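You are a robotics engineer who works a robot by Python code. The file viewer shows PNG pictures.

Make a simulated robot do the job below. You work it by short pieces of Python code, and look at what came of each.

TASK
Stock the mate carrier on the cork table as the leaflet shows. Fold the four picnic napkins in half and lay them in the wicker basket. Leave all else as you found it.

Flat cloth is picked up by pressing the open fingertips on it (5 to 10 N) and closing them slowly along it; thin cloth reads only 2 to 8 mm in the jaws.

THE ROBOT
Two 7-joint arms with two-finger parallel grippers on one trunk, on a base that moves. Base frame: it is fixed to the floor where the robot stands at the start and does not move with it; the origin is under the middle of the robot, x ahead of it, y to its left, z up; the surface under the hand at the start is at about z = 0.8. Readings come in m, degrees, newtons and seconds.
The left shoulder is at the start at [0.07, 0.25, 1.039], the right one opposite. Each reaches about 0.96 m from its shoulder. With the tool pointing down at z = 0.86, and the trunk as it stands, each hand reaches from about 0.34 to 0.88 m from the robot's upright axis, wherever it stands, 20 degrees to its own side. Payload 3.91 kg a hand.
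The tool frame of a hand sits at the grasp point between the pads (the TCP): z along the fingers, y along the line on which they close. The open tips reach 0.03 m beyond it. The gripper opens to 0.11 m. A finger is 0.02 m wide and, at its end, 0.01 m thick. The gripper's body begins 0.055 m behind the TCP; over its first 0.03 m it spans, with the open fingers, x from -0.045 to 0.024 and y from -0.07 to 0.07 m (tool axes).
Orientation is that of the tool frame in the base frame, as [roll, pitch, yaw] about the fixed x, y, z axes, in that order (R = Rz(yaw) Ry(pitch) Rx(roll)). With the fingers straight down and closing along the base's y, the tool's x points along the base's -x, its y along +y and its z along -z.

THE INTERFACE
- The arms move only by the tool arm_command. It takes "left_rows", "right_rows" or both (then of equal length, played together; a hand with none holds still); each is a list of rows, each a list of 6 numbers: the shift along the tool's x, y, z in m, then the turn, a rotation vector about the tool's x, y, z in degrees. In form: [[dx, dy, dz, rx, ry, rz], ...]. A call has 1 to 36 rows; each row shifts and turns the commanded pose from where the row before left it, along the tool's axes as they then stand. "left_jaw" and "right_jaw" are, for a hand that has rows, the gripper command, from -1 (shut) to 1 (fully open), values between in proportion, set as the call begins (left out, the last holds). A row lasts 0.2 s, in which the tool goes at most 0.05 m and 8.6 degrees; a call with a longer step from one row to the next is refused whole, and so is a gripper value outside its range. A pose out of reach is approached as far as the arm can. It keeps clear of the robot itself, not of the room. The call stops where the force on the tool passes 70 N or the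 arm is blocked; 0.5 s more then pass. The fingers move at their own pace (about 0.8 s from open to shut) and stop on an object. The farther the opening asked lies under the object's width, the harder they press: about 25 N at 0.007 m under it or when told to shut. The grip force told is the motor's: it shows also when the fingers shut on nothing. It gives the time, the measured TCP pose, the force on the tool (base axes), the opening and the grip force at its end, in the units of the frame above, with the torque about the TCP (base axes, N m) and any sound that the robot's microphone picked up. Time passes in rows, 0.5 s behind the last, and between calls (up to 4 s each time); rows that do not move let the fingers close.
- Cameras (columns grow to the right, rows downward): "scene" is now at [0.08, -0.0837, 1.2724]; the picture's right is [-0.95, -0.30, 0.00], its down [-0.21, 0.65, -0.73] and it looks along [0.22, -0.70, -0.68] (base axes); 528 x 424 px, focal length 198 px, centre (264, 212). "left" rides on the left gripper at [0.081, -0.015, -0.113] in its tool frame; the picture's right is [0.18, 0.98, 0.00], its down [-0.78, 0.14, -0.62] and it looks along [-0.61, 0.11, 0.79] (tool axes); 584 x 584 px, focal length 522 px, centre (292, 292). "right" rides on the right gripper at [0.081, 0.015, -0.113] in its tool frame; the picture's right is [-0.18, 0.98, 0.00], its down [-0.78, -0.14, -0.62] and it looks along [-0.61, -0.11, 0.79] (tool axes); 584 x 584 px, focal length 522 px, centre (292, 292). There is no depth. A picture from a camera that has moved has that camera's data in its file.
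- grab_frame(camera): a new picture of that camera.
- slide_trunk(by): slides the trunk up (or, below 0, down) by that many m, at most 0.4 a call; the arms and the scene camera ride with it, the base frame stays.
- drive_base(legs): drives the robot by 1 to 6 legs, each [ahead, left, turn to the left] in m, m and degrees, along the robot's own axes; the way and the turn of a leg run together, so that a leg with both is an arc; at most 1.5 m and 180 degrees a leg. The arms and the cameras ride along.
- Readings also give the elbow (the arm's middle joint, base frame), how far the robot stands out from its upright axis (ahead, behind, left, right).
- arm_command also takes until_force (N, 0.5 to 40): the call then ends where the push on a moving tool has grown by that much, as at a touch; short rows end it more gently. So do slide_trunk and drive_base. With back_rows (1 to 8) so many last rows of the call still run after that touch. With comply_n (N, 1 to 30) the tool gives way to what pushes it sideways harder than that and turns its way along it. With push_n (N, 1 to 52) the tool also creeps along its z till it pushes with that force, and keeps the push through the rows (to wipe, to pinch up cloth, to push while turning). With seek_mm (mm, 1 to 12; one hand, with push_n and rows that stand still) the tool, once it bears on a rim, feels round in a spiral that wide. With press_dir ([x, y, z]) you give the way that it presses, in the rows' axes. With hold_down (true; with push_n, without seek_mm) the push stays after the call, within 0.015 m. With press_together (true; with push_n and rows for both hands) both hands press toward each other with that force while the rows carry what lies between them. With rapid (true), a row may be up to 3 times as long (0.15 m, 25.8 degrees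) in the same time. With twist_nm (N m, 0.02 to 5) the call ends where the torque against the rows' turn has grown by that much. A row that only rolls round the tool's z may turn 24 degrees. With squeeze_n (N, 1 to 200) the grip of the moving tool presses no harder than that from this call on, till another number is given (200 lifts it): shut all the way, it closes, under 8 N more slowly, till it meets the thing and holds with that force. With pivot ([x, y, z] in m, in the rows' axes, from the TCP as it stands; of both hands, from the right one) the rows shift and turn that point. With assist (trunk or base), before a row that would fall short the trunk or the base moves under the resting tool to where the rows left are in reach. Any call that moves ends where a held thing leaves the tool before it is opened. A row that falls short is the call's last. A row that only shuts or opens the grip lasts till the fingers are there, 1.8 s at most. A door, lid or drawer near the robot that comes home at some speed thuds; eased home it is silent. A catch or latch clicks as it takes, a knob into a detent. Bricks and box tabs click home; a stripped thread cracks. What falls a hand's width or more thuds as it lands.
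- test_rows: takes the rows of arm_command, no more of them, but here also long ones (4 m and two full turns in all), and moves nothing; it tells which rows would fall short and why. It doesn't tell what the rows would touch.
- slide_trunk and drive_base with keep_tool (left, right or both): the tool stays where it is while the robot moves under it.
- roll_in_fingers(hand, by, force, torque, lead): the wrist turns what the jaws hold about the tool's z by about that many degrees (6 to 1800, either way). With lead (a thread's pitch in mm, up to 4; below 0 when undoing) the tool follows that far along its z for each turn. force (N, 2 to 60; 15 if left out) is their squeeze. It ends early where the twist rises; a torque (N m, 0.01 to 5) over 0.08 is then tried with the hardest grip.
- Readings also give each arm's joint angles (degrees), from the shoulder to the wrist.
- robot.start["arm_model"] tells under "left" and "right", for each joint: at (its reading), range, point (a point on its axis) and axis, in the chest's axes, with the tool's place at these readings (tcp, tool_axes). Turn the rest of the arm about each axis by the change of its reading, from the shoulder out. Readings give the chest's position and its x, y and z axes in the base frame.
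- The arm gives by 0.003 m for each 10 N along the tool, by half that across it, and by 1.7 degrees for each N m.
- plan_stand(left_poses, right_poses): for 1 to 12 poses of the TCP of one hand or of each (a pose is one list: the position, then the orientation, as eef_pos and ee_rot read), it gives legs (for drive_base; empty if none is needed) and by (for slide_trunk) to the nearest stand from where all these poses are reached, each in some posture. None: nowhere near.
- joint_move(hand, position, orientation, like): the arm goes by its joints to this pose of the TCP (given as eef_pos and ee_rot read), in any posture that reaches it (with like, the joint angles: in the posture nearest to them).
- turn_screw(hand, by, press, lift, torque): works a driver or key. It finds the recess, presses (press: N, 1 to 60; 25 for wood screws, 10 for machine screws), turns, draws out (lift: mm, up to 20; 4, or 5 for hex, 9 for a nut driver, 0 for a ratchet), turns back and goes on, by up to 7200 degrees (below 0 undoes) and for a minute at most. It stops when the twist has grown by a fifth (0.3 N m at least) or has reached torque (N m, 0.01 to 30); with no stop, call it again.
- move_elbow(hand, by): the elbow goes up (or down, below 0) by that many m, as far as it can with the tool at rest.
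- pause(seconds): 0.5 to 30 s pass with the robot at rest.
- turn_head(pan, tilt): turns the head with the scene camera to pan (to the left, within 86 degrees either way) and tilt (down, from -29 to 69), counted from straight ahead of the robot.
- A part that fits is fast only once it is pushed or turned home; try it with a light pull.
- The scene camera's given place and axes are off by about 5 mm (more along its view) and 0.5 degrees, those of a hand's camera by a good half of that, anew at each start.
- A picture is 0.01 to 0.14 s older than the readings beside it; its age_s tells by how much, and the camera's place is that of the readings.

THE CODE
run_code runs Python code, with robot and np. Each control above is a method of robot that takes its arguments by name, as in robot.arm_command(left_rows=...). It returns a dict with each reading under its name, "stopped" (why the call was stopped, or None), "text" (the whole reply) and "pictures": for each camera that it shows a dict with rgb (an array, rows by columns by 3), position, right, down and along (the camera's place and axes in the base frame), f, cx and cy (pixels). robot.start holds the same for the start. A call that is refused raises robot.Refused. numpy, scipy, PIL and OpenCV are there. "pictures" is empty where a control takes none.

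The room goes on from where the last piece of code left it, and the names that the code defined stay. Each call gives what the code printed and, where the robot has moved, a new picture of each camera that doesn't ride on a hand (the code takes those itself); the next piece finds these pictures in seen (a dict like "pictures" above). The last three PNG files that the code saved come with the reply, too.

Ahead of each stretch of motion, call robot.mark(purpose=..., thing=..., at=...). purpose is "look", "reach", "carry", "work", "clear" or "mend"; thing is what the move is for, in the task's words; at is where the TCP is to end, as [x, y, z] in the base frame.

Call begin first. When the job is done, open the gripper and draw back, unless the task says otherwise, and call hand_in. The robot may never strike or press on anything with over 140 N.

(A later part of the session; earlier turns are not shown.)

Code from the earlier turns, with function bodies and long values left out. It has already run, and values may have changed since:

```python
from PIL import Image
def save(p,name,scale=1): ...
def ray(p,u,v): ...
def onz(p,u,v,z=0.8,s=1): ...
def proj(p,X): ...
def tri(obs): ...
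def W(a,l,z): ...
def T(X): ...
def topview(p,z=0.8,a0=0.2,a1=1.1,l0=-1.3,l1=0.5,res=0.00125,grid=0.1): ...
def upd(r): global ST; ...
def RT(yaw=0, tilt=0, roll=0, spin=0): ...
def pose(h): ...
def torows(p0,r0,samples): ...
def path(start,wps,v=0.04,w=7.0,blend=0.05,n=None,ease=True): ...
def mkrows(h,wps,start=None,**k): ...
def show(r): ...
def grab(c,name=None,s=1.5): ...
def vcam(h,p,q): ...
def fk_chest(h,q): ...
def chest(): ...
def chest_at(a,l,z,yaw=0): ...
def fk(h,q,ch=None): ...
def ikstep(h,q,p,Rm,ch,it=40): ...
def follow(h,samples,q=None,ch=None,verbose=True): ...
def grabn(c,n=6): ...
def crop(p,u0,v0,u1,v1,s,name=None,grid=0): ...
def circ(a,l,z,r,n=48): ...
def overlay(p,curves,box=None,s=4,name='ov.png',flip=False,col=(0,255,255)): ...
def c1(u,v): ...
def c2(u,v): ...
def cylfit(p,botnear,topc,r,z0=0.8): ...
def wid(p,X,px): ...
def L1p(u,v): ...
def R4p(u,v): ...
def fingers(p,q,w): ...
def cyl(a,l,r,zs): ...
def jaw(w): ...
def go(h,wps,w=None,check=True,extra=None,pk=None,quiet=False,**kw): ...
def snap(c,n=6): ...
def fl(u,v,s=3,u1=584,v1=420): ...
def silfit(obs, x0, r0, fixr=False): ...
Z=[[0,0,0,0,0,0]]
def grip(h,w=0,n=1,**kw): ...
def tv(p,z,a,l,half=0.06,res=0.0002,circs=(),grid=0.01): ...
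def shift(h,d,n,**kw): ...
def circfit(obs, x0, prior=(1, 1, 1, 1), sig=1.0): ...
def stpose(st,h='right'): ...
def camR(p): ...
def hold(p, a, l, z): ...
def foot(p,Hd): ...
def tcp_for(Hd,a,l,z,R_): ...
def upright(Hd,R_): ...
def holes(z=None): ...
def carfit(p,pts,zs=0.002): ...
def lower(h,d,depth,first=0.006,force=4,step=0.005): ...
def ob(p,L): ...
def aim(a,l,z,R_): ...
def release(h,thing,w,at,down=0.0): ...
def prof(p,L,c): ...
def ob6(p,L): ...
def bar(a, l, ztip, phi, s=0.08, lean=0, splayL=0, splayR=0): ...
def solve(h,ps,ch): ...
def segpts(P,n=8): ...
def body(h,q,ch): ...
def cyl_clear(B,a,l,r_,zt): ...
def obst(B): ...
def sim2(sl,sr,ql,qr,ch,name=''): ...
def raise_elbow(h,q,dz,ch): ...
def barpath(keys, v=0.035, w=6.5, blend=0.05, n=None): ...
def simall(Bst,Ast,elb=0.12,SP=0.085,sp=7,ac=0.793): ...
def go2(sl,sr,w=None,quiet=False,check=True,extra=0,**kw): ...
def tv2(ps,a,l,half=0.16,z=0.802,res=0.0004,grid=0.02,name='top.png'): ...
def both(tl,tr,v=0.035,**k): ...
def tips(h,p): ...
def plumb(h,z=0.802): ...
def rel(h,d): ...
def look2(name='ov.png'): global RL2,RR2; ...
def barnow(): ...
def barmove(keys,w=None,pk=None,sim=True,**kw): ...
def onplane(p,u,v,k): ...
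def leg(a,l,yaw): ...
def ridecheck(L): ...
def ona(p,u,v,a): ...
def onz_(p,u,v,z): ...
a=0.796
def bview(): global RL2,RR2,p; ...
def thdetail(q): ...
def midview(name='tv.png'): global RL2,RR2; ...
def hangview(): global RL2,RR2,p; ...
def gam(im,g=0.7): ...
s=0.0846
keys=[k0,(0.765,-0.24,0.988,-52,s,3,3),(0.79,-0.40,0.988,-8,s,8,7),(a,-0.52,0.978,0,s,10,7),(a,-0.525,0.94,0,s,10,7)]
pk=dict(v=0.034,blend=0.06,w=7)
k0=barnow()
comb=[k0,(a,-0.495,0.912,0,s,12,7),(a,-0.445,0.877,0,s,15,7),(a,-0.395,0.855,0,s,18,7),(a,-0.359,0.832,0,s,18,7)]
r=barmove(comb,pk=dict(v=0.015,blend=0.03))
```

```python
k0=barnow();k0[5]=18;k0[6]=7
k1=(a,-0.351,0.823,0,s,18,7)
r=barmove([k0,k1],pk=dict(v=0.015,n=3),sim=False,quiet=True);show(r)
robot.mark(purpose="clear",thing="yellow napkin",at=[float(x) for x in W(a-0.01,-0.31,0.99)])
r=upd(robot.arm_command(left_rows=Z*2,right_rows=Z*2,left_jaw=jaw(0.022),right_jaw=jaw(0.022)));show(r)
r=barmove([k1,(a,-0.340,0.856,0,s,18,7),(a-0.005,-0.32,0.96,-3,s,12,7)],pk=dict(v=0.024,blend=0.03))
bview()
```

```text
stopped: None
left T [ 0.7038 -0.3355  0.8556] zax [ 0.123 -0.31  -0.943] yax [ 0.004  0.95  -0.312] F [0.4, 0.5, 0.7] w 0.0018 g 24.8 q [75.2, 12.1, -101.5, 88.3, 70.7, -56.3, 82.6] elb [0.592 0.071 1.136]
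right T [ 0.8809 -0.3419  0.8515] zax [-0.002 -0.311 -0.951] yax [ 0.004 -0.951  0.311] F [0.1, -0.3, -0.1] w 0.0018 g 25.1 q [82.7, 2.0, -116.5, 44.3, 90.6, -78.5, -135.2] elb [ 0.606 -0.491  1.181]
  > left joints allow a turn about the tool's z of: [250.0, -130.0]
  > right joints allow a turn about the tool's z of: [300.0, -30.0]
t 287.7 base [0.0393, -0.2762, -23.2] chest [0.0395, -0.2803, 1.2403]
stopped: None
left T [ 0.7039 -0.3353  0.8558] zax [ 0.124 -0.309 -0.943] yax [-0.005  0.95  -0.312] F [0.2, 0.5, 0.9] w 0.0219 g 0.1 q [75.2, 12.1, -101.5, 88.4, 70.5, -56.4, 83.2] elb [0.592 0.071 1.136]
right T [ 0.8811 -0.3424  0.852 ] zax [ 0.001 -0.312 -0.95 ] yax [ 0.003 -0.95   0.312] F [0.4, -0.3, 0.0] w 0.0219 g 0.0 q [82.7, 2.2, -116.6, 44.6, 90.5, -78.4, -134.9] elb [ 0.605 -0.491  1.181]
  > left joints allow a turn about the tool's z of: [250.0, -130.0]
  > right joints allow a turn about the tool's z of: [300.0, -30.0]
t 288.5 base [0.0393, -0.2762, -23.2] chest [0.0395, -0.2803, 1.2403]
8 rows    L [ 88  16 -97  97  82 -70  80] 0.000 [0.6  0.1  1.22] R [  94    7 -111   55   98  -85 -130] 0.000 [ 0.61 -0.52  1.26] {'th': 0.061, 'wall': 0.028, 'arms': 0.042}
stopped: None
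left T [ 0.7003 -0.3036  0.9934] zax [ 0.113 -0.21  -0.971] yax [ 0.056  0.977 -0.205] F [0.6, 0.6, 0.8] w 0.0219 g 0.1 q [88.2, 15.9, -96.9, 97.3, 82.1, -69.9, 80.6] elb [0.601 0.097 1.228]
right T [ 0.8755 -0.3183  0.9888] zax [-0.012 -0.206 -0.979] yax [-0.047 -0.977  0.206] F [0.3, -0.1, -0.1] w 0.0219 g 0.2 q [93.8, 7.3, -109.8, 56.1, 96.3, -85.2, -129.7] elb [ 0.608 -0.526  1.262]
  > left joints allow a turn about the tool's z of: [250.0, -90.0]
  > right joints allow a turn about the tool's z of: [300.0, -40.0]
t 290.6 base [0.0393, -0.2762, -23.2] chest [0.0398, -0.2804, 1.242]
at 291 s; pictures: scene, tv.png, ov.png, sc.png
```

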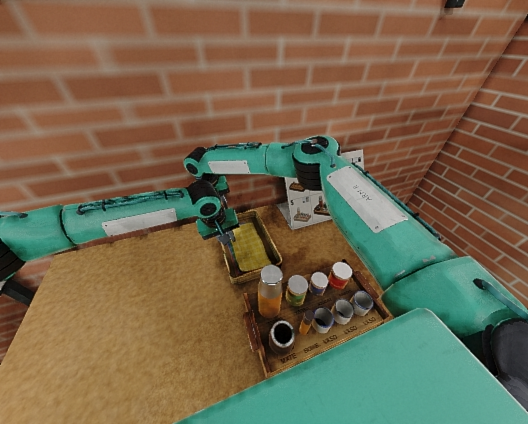

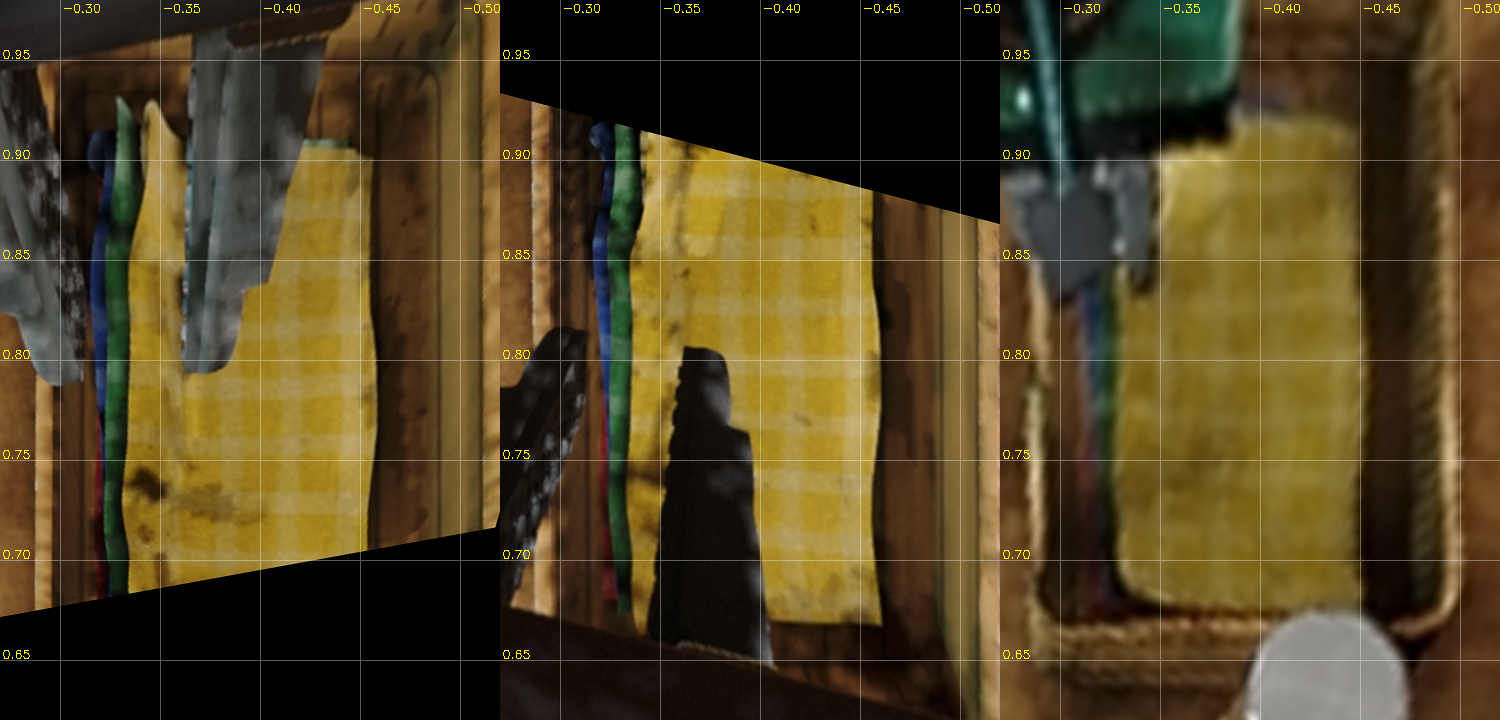

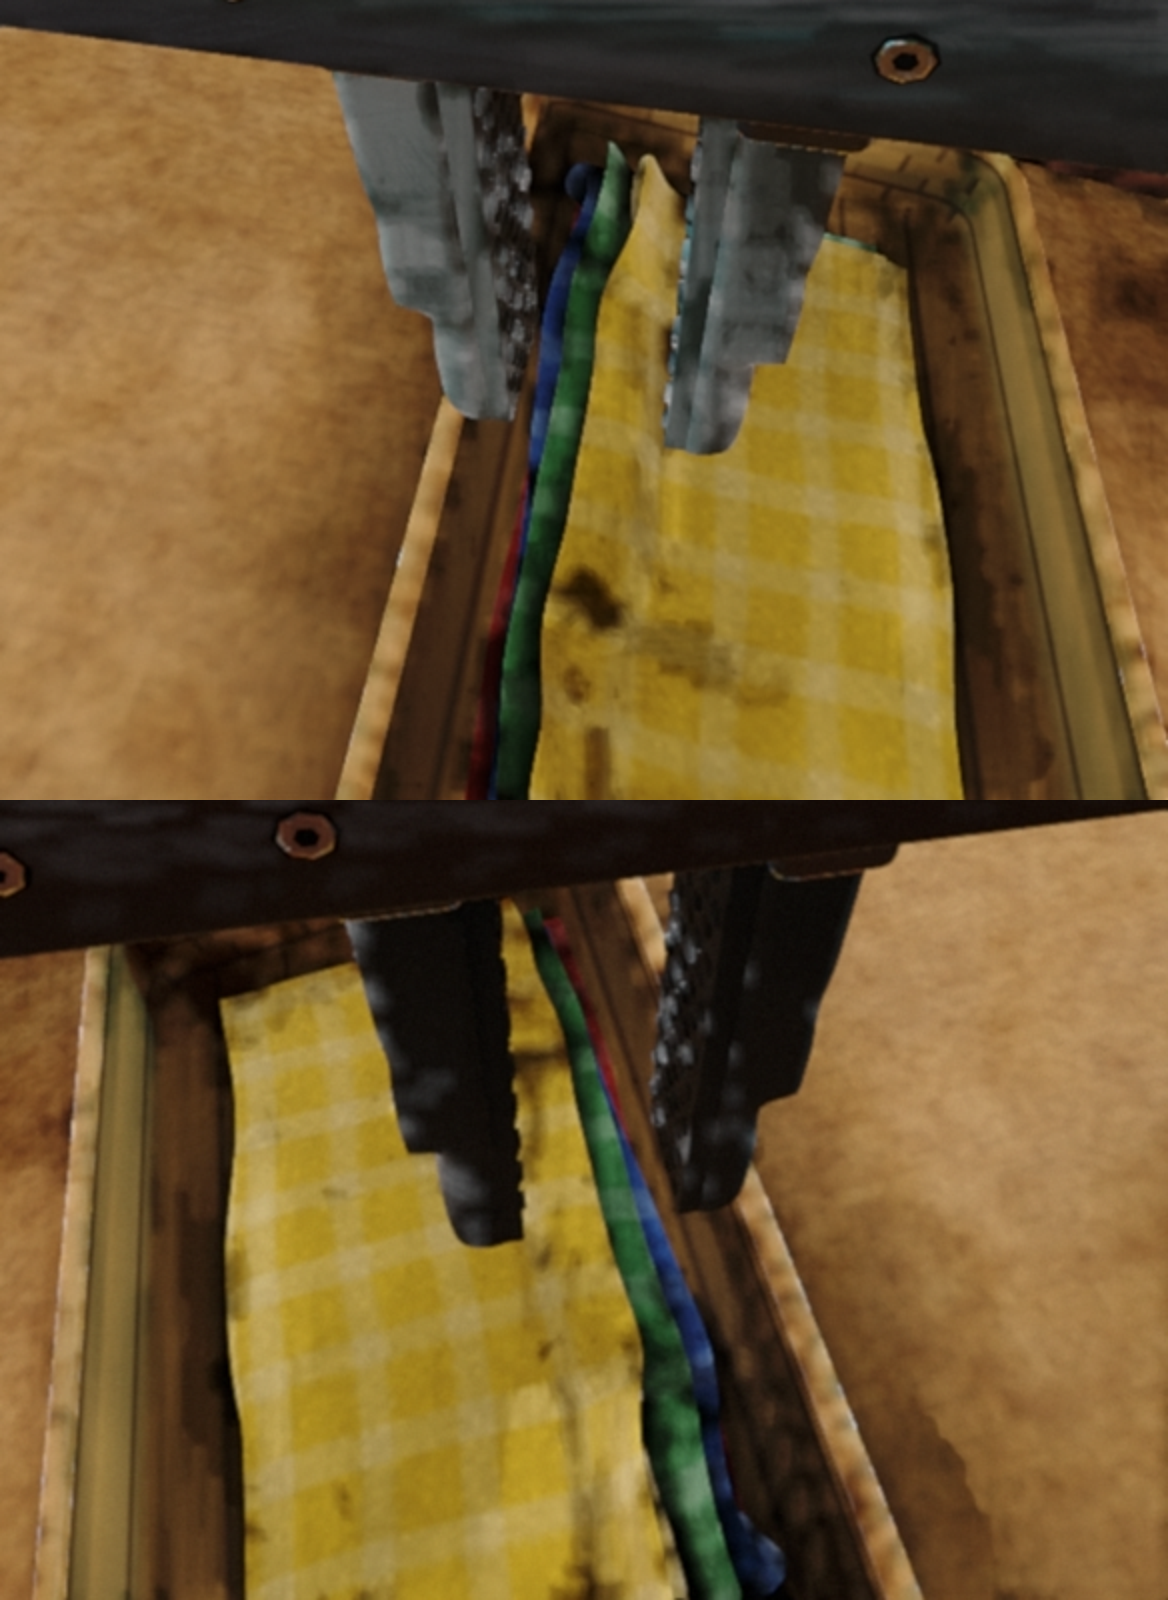

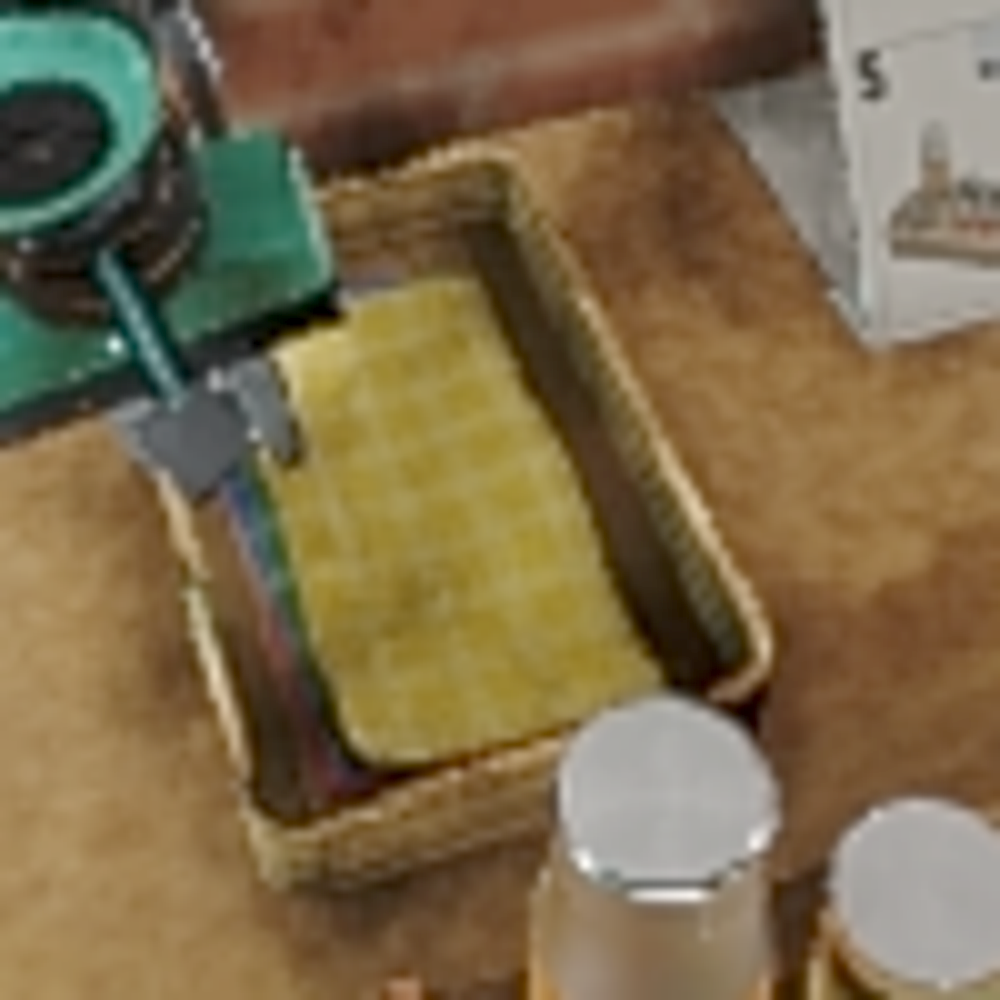

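```python
k0=barnow();k0[5]=12;k0[6]=7
keys=[k0,(0.73,-0.22,1.01,-42,0.095,4,3),(0.63,-0.13,1.04,-75,0.11,0,0)]
pk=dict(v=0.036,blend=0.06,w=7)
o=barmove(keys,dry=True,pk=pk)
t=robot.test_rows(left_rows=torows(*pose('left'),o[0]),right_rows=torows(*pose('right'),o[1]))['text'];print(t)
robot.mark(purpose="clear",thing="napkins in the wicker basket",at=[float(x) for x in W(0.63,-0.13,1.07)])
r=barmove(keys,w=0.11,pk=pk,sim=False)
p=snap('scene',10)
Image.fromarray(gam(crop(p,195,130,415,390,5),0.8)).save('final1.png')
Image.fromarray(gam(crop(p,205,195,305,295,10),0.8)).save('final2.png')
```

```text
13 rows   L [100  55 -97 126  95 -87  -4] 0.000 [0.46 0.32 1.28] R [ 106   17 -106  102  103  -76  -23] 0.000 [ 0.59 -0.59  1.34] {'wall': 0.036, 'arms': 0.057}
every row is in reach
stopped: None
left T [ 0.5983 -0.0178  1.0738] zax [-0.001 -0.002 -1.   ] yax [ 0.965  0.262 -0.002] F [-0.1, -0.1, 0.2] w 0.1098 g 0.1 q [98.8, 55.4, -95.8, 126.4, 94.8, -88.0, -4.0] elb [0.453 0.325 1.276]
right T [ 0.658  -0.235   1.0702] zax [ 0.002 -0.001 -1.   ] yax [-0.967 -0.255 -0.002] F [0.3, -0.3, -0.3] w 0.1101 g 0.0 q [107.6, 16.4, -107.0, 102.7, 104.1, -75.1, -23.0] elb [ 0.583 -0.589  1.353]
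  > left joints allow a turn about the tool's z of: [160.0, -170.0]
  > right joints allow a turn about the tool's z of: [220.0, -150.0]
t 294.3 base [0.0393, -0.2762, -23.2] chest [0.0389, -0.2789, 1.2399]
at 294 s; pictures: scene, final1.png, final2.png
```

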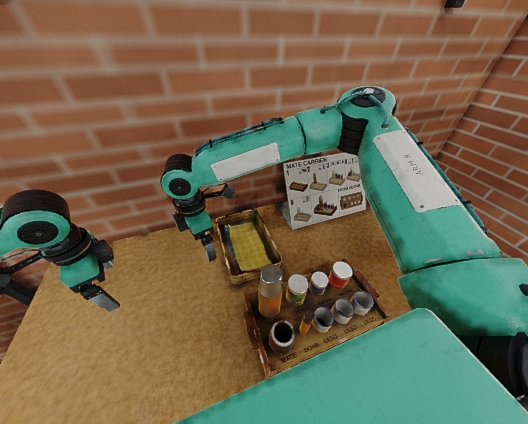

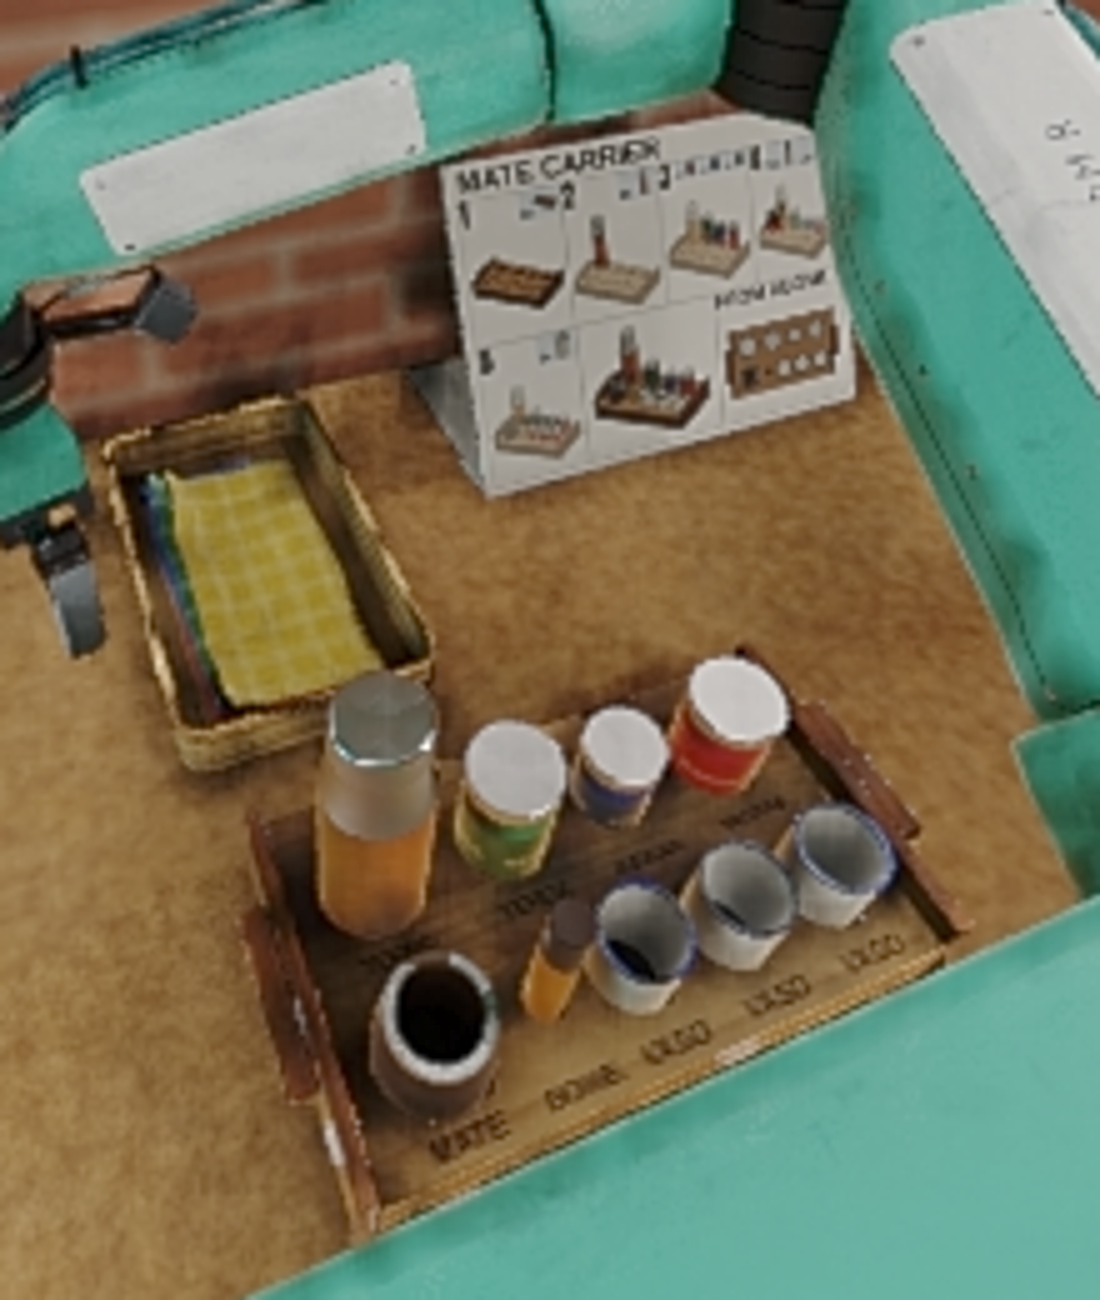

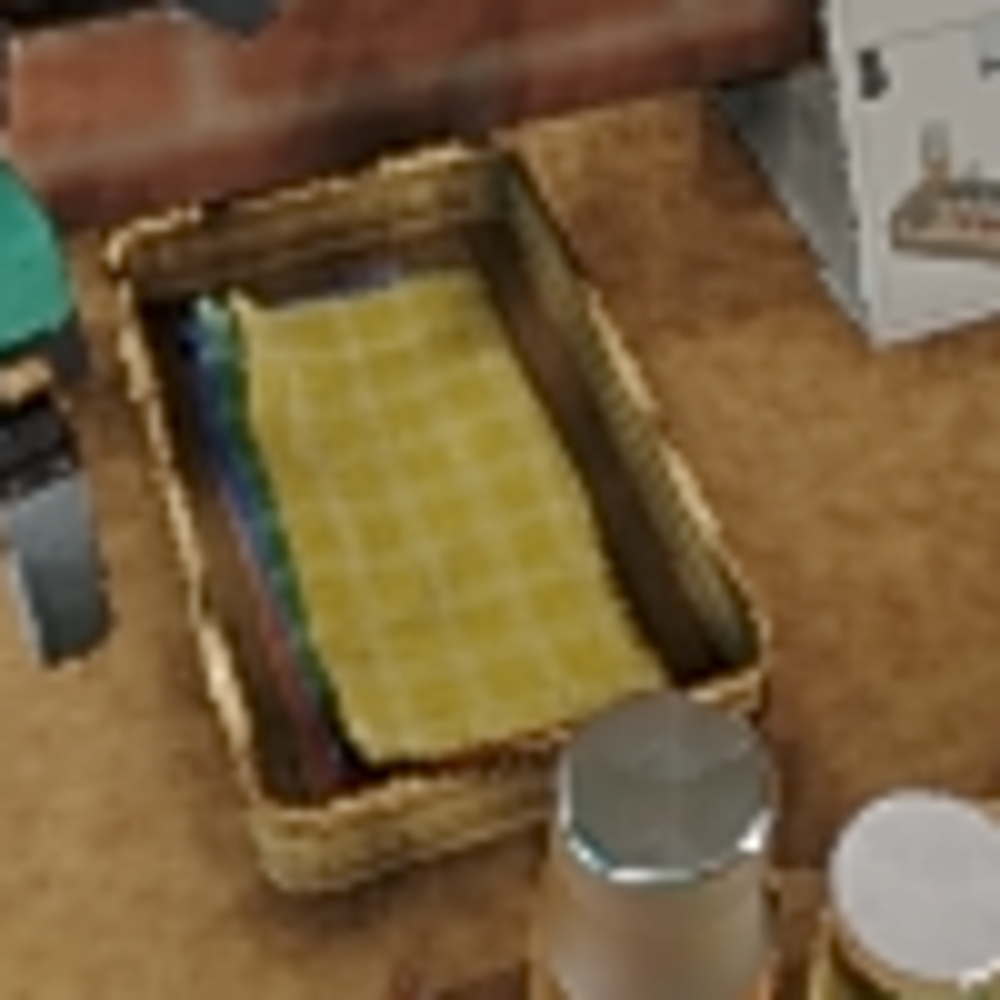

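Request:
hand_in()

```text
Handed in.
```

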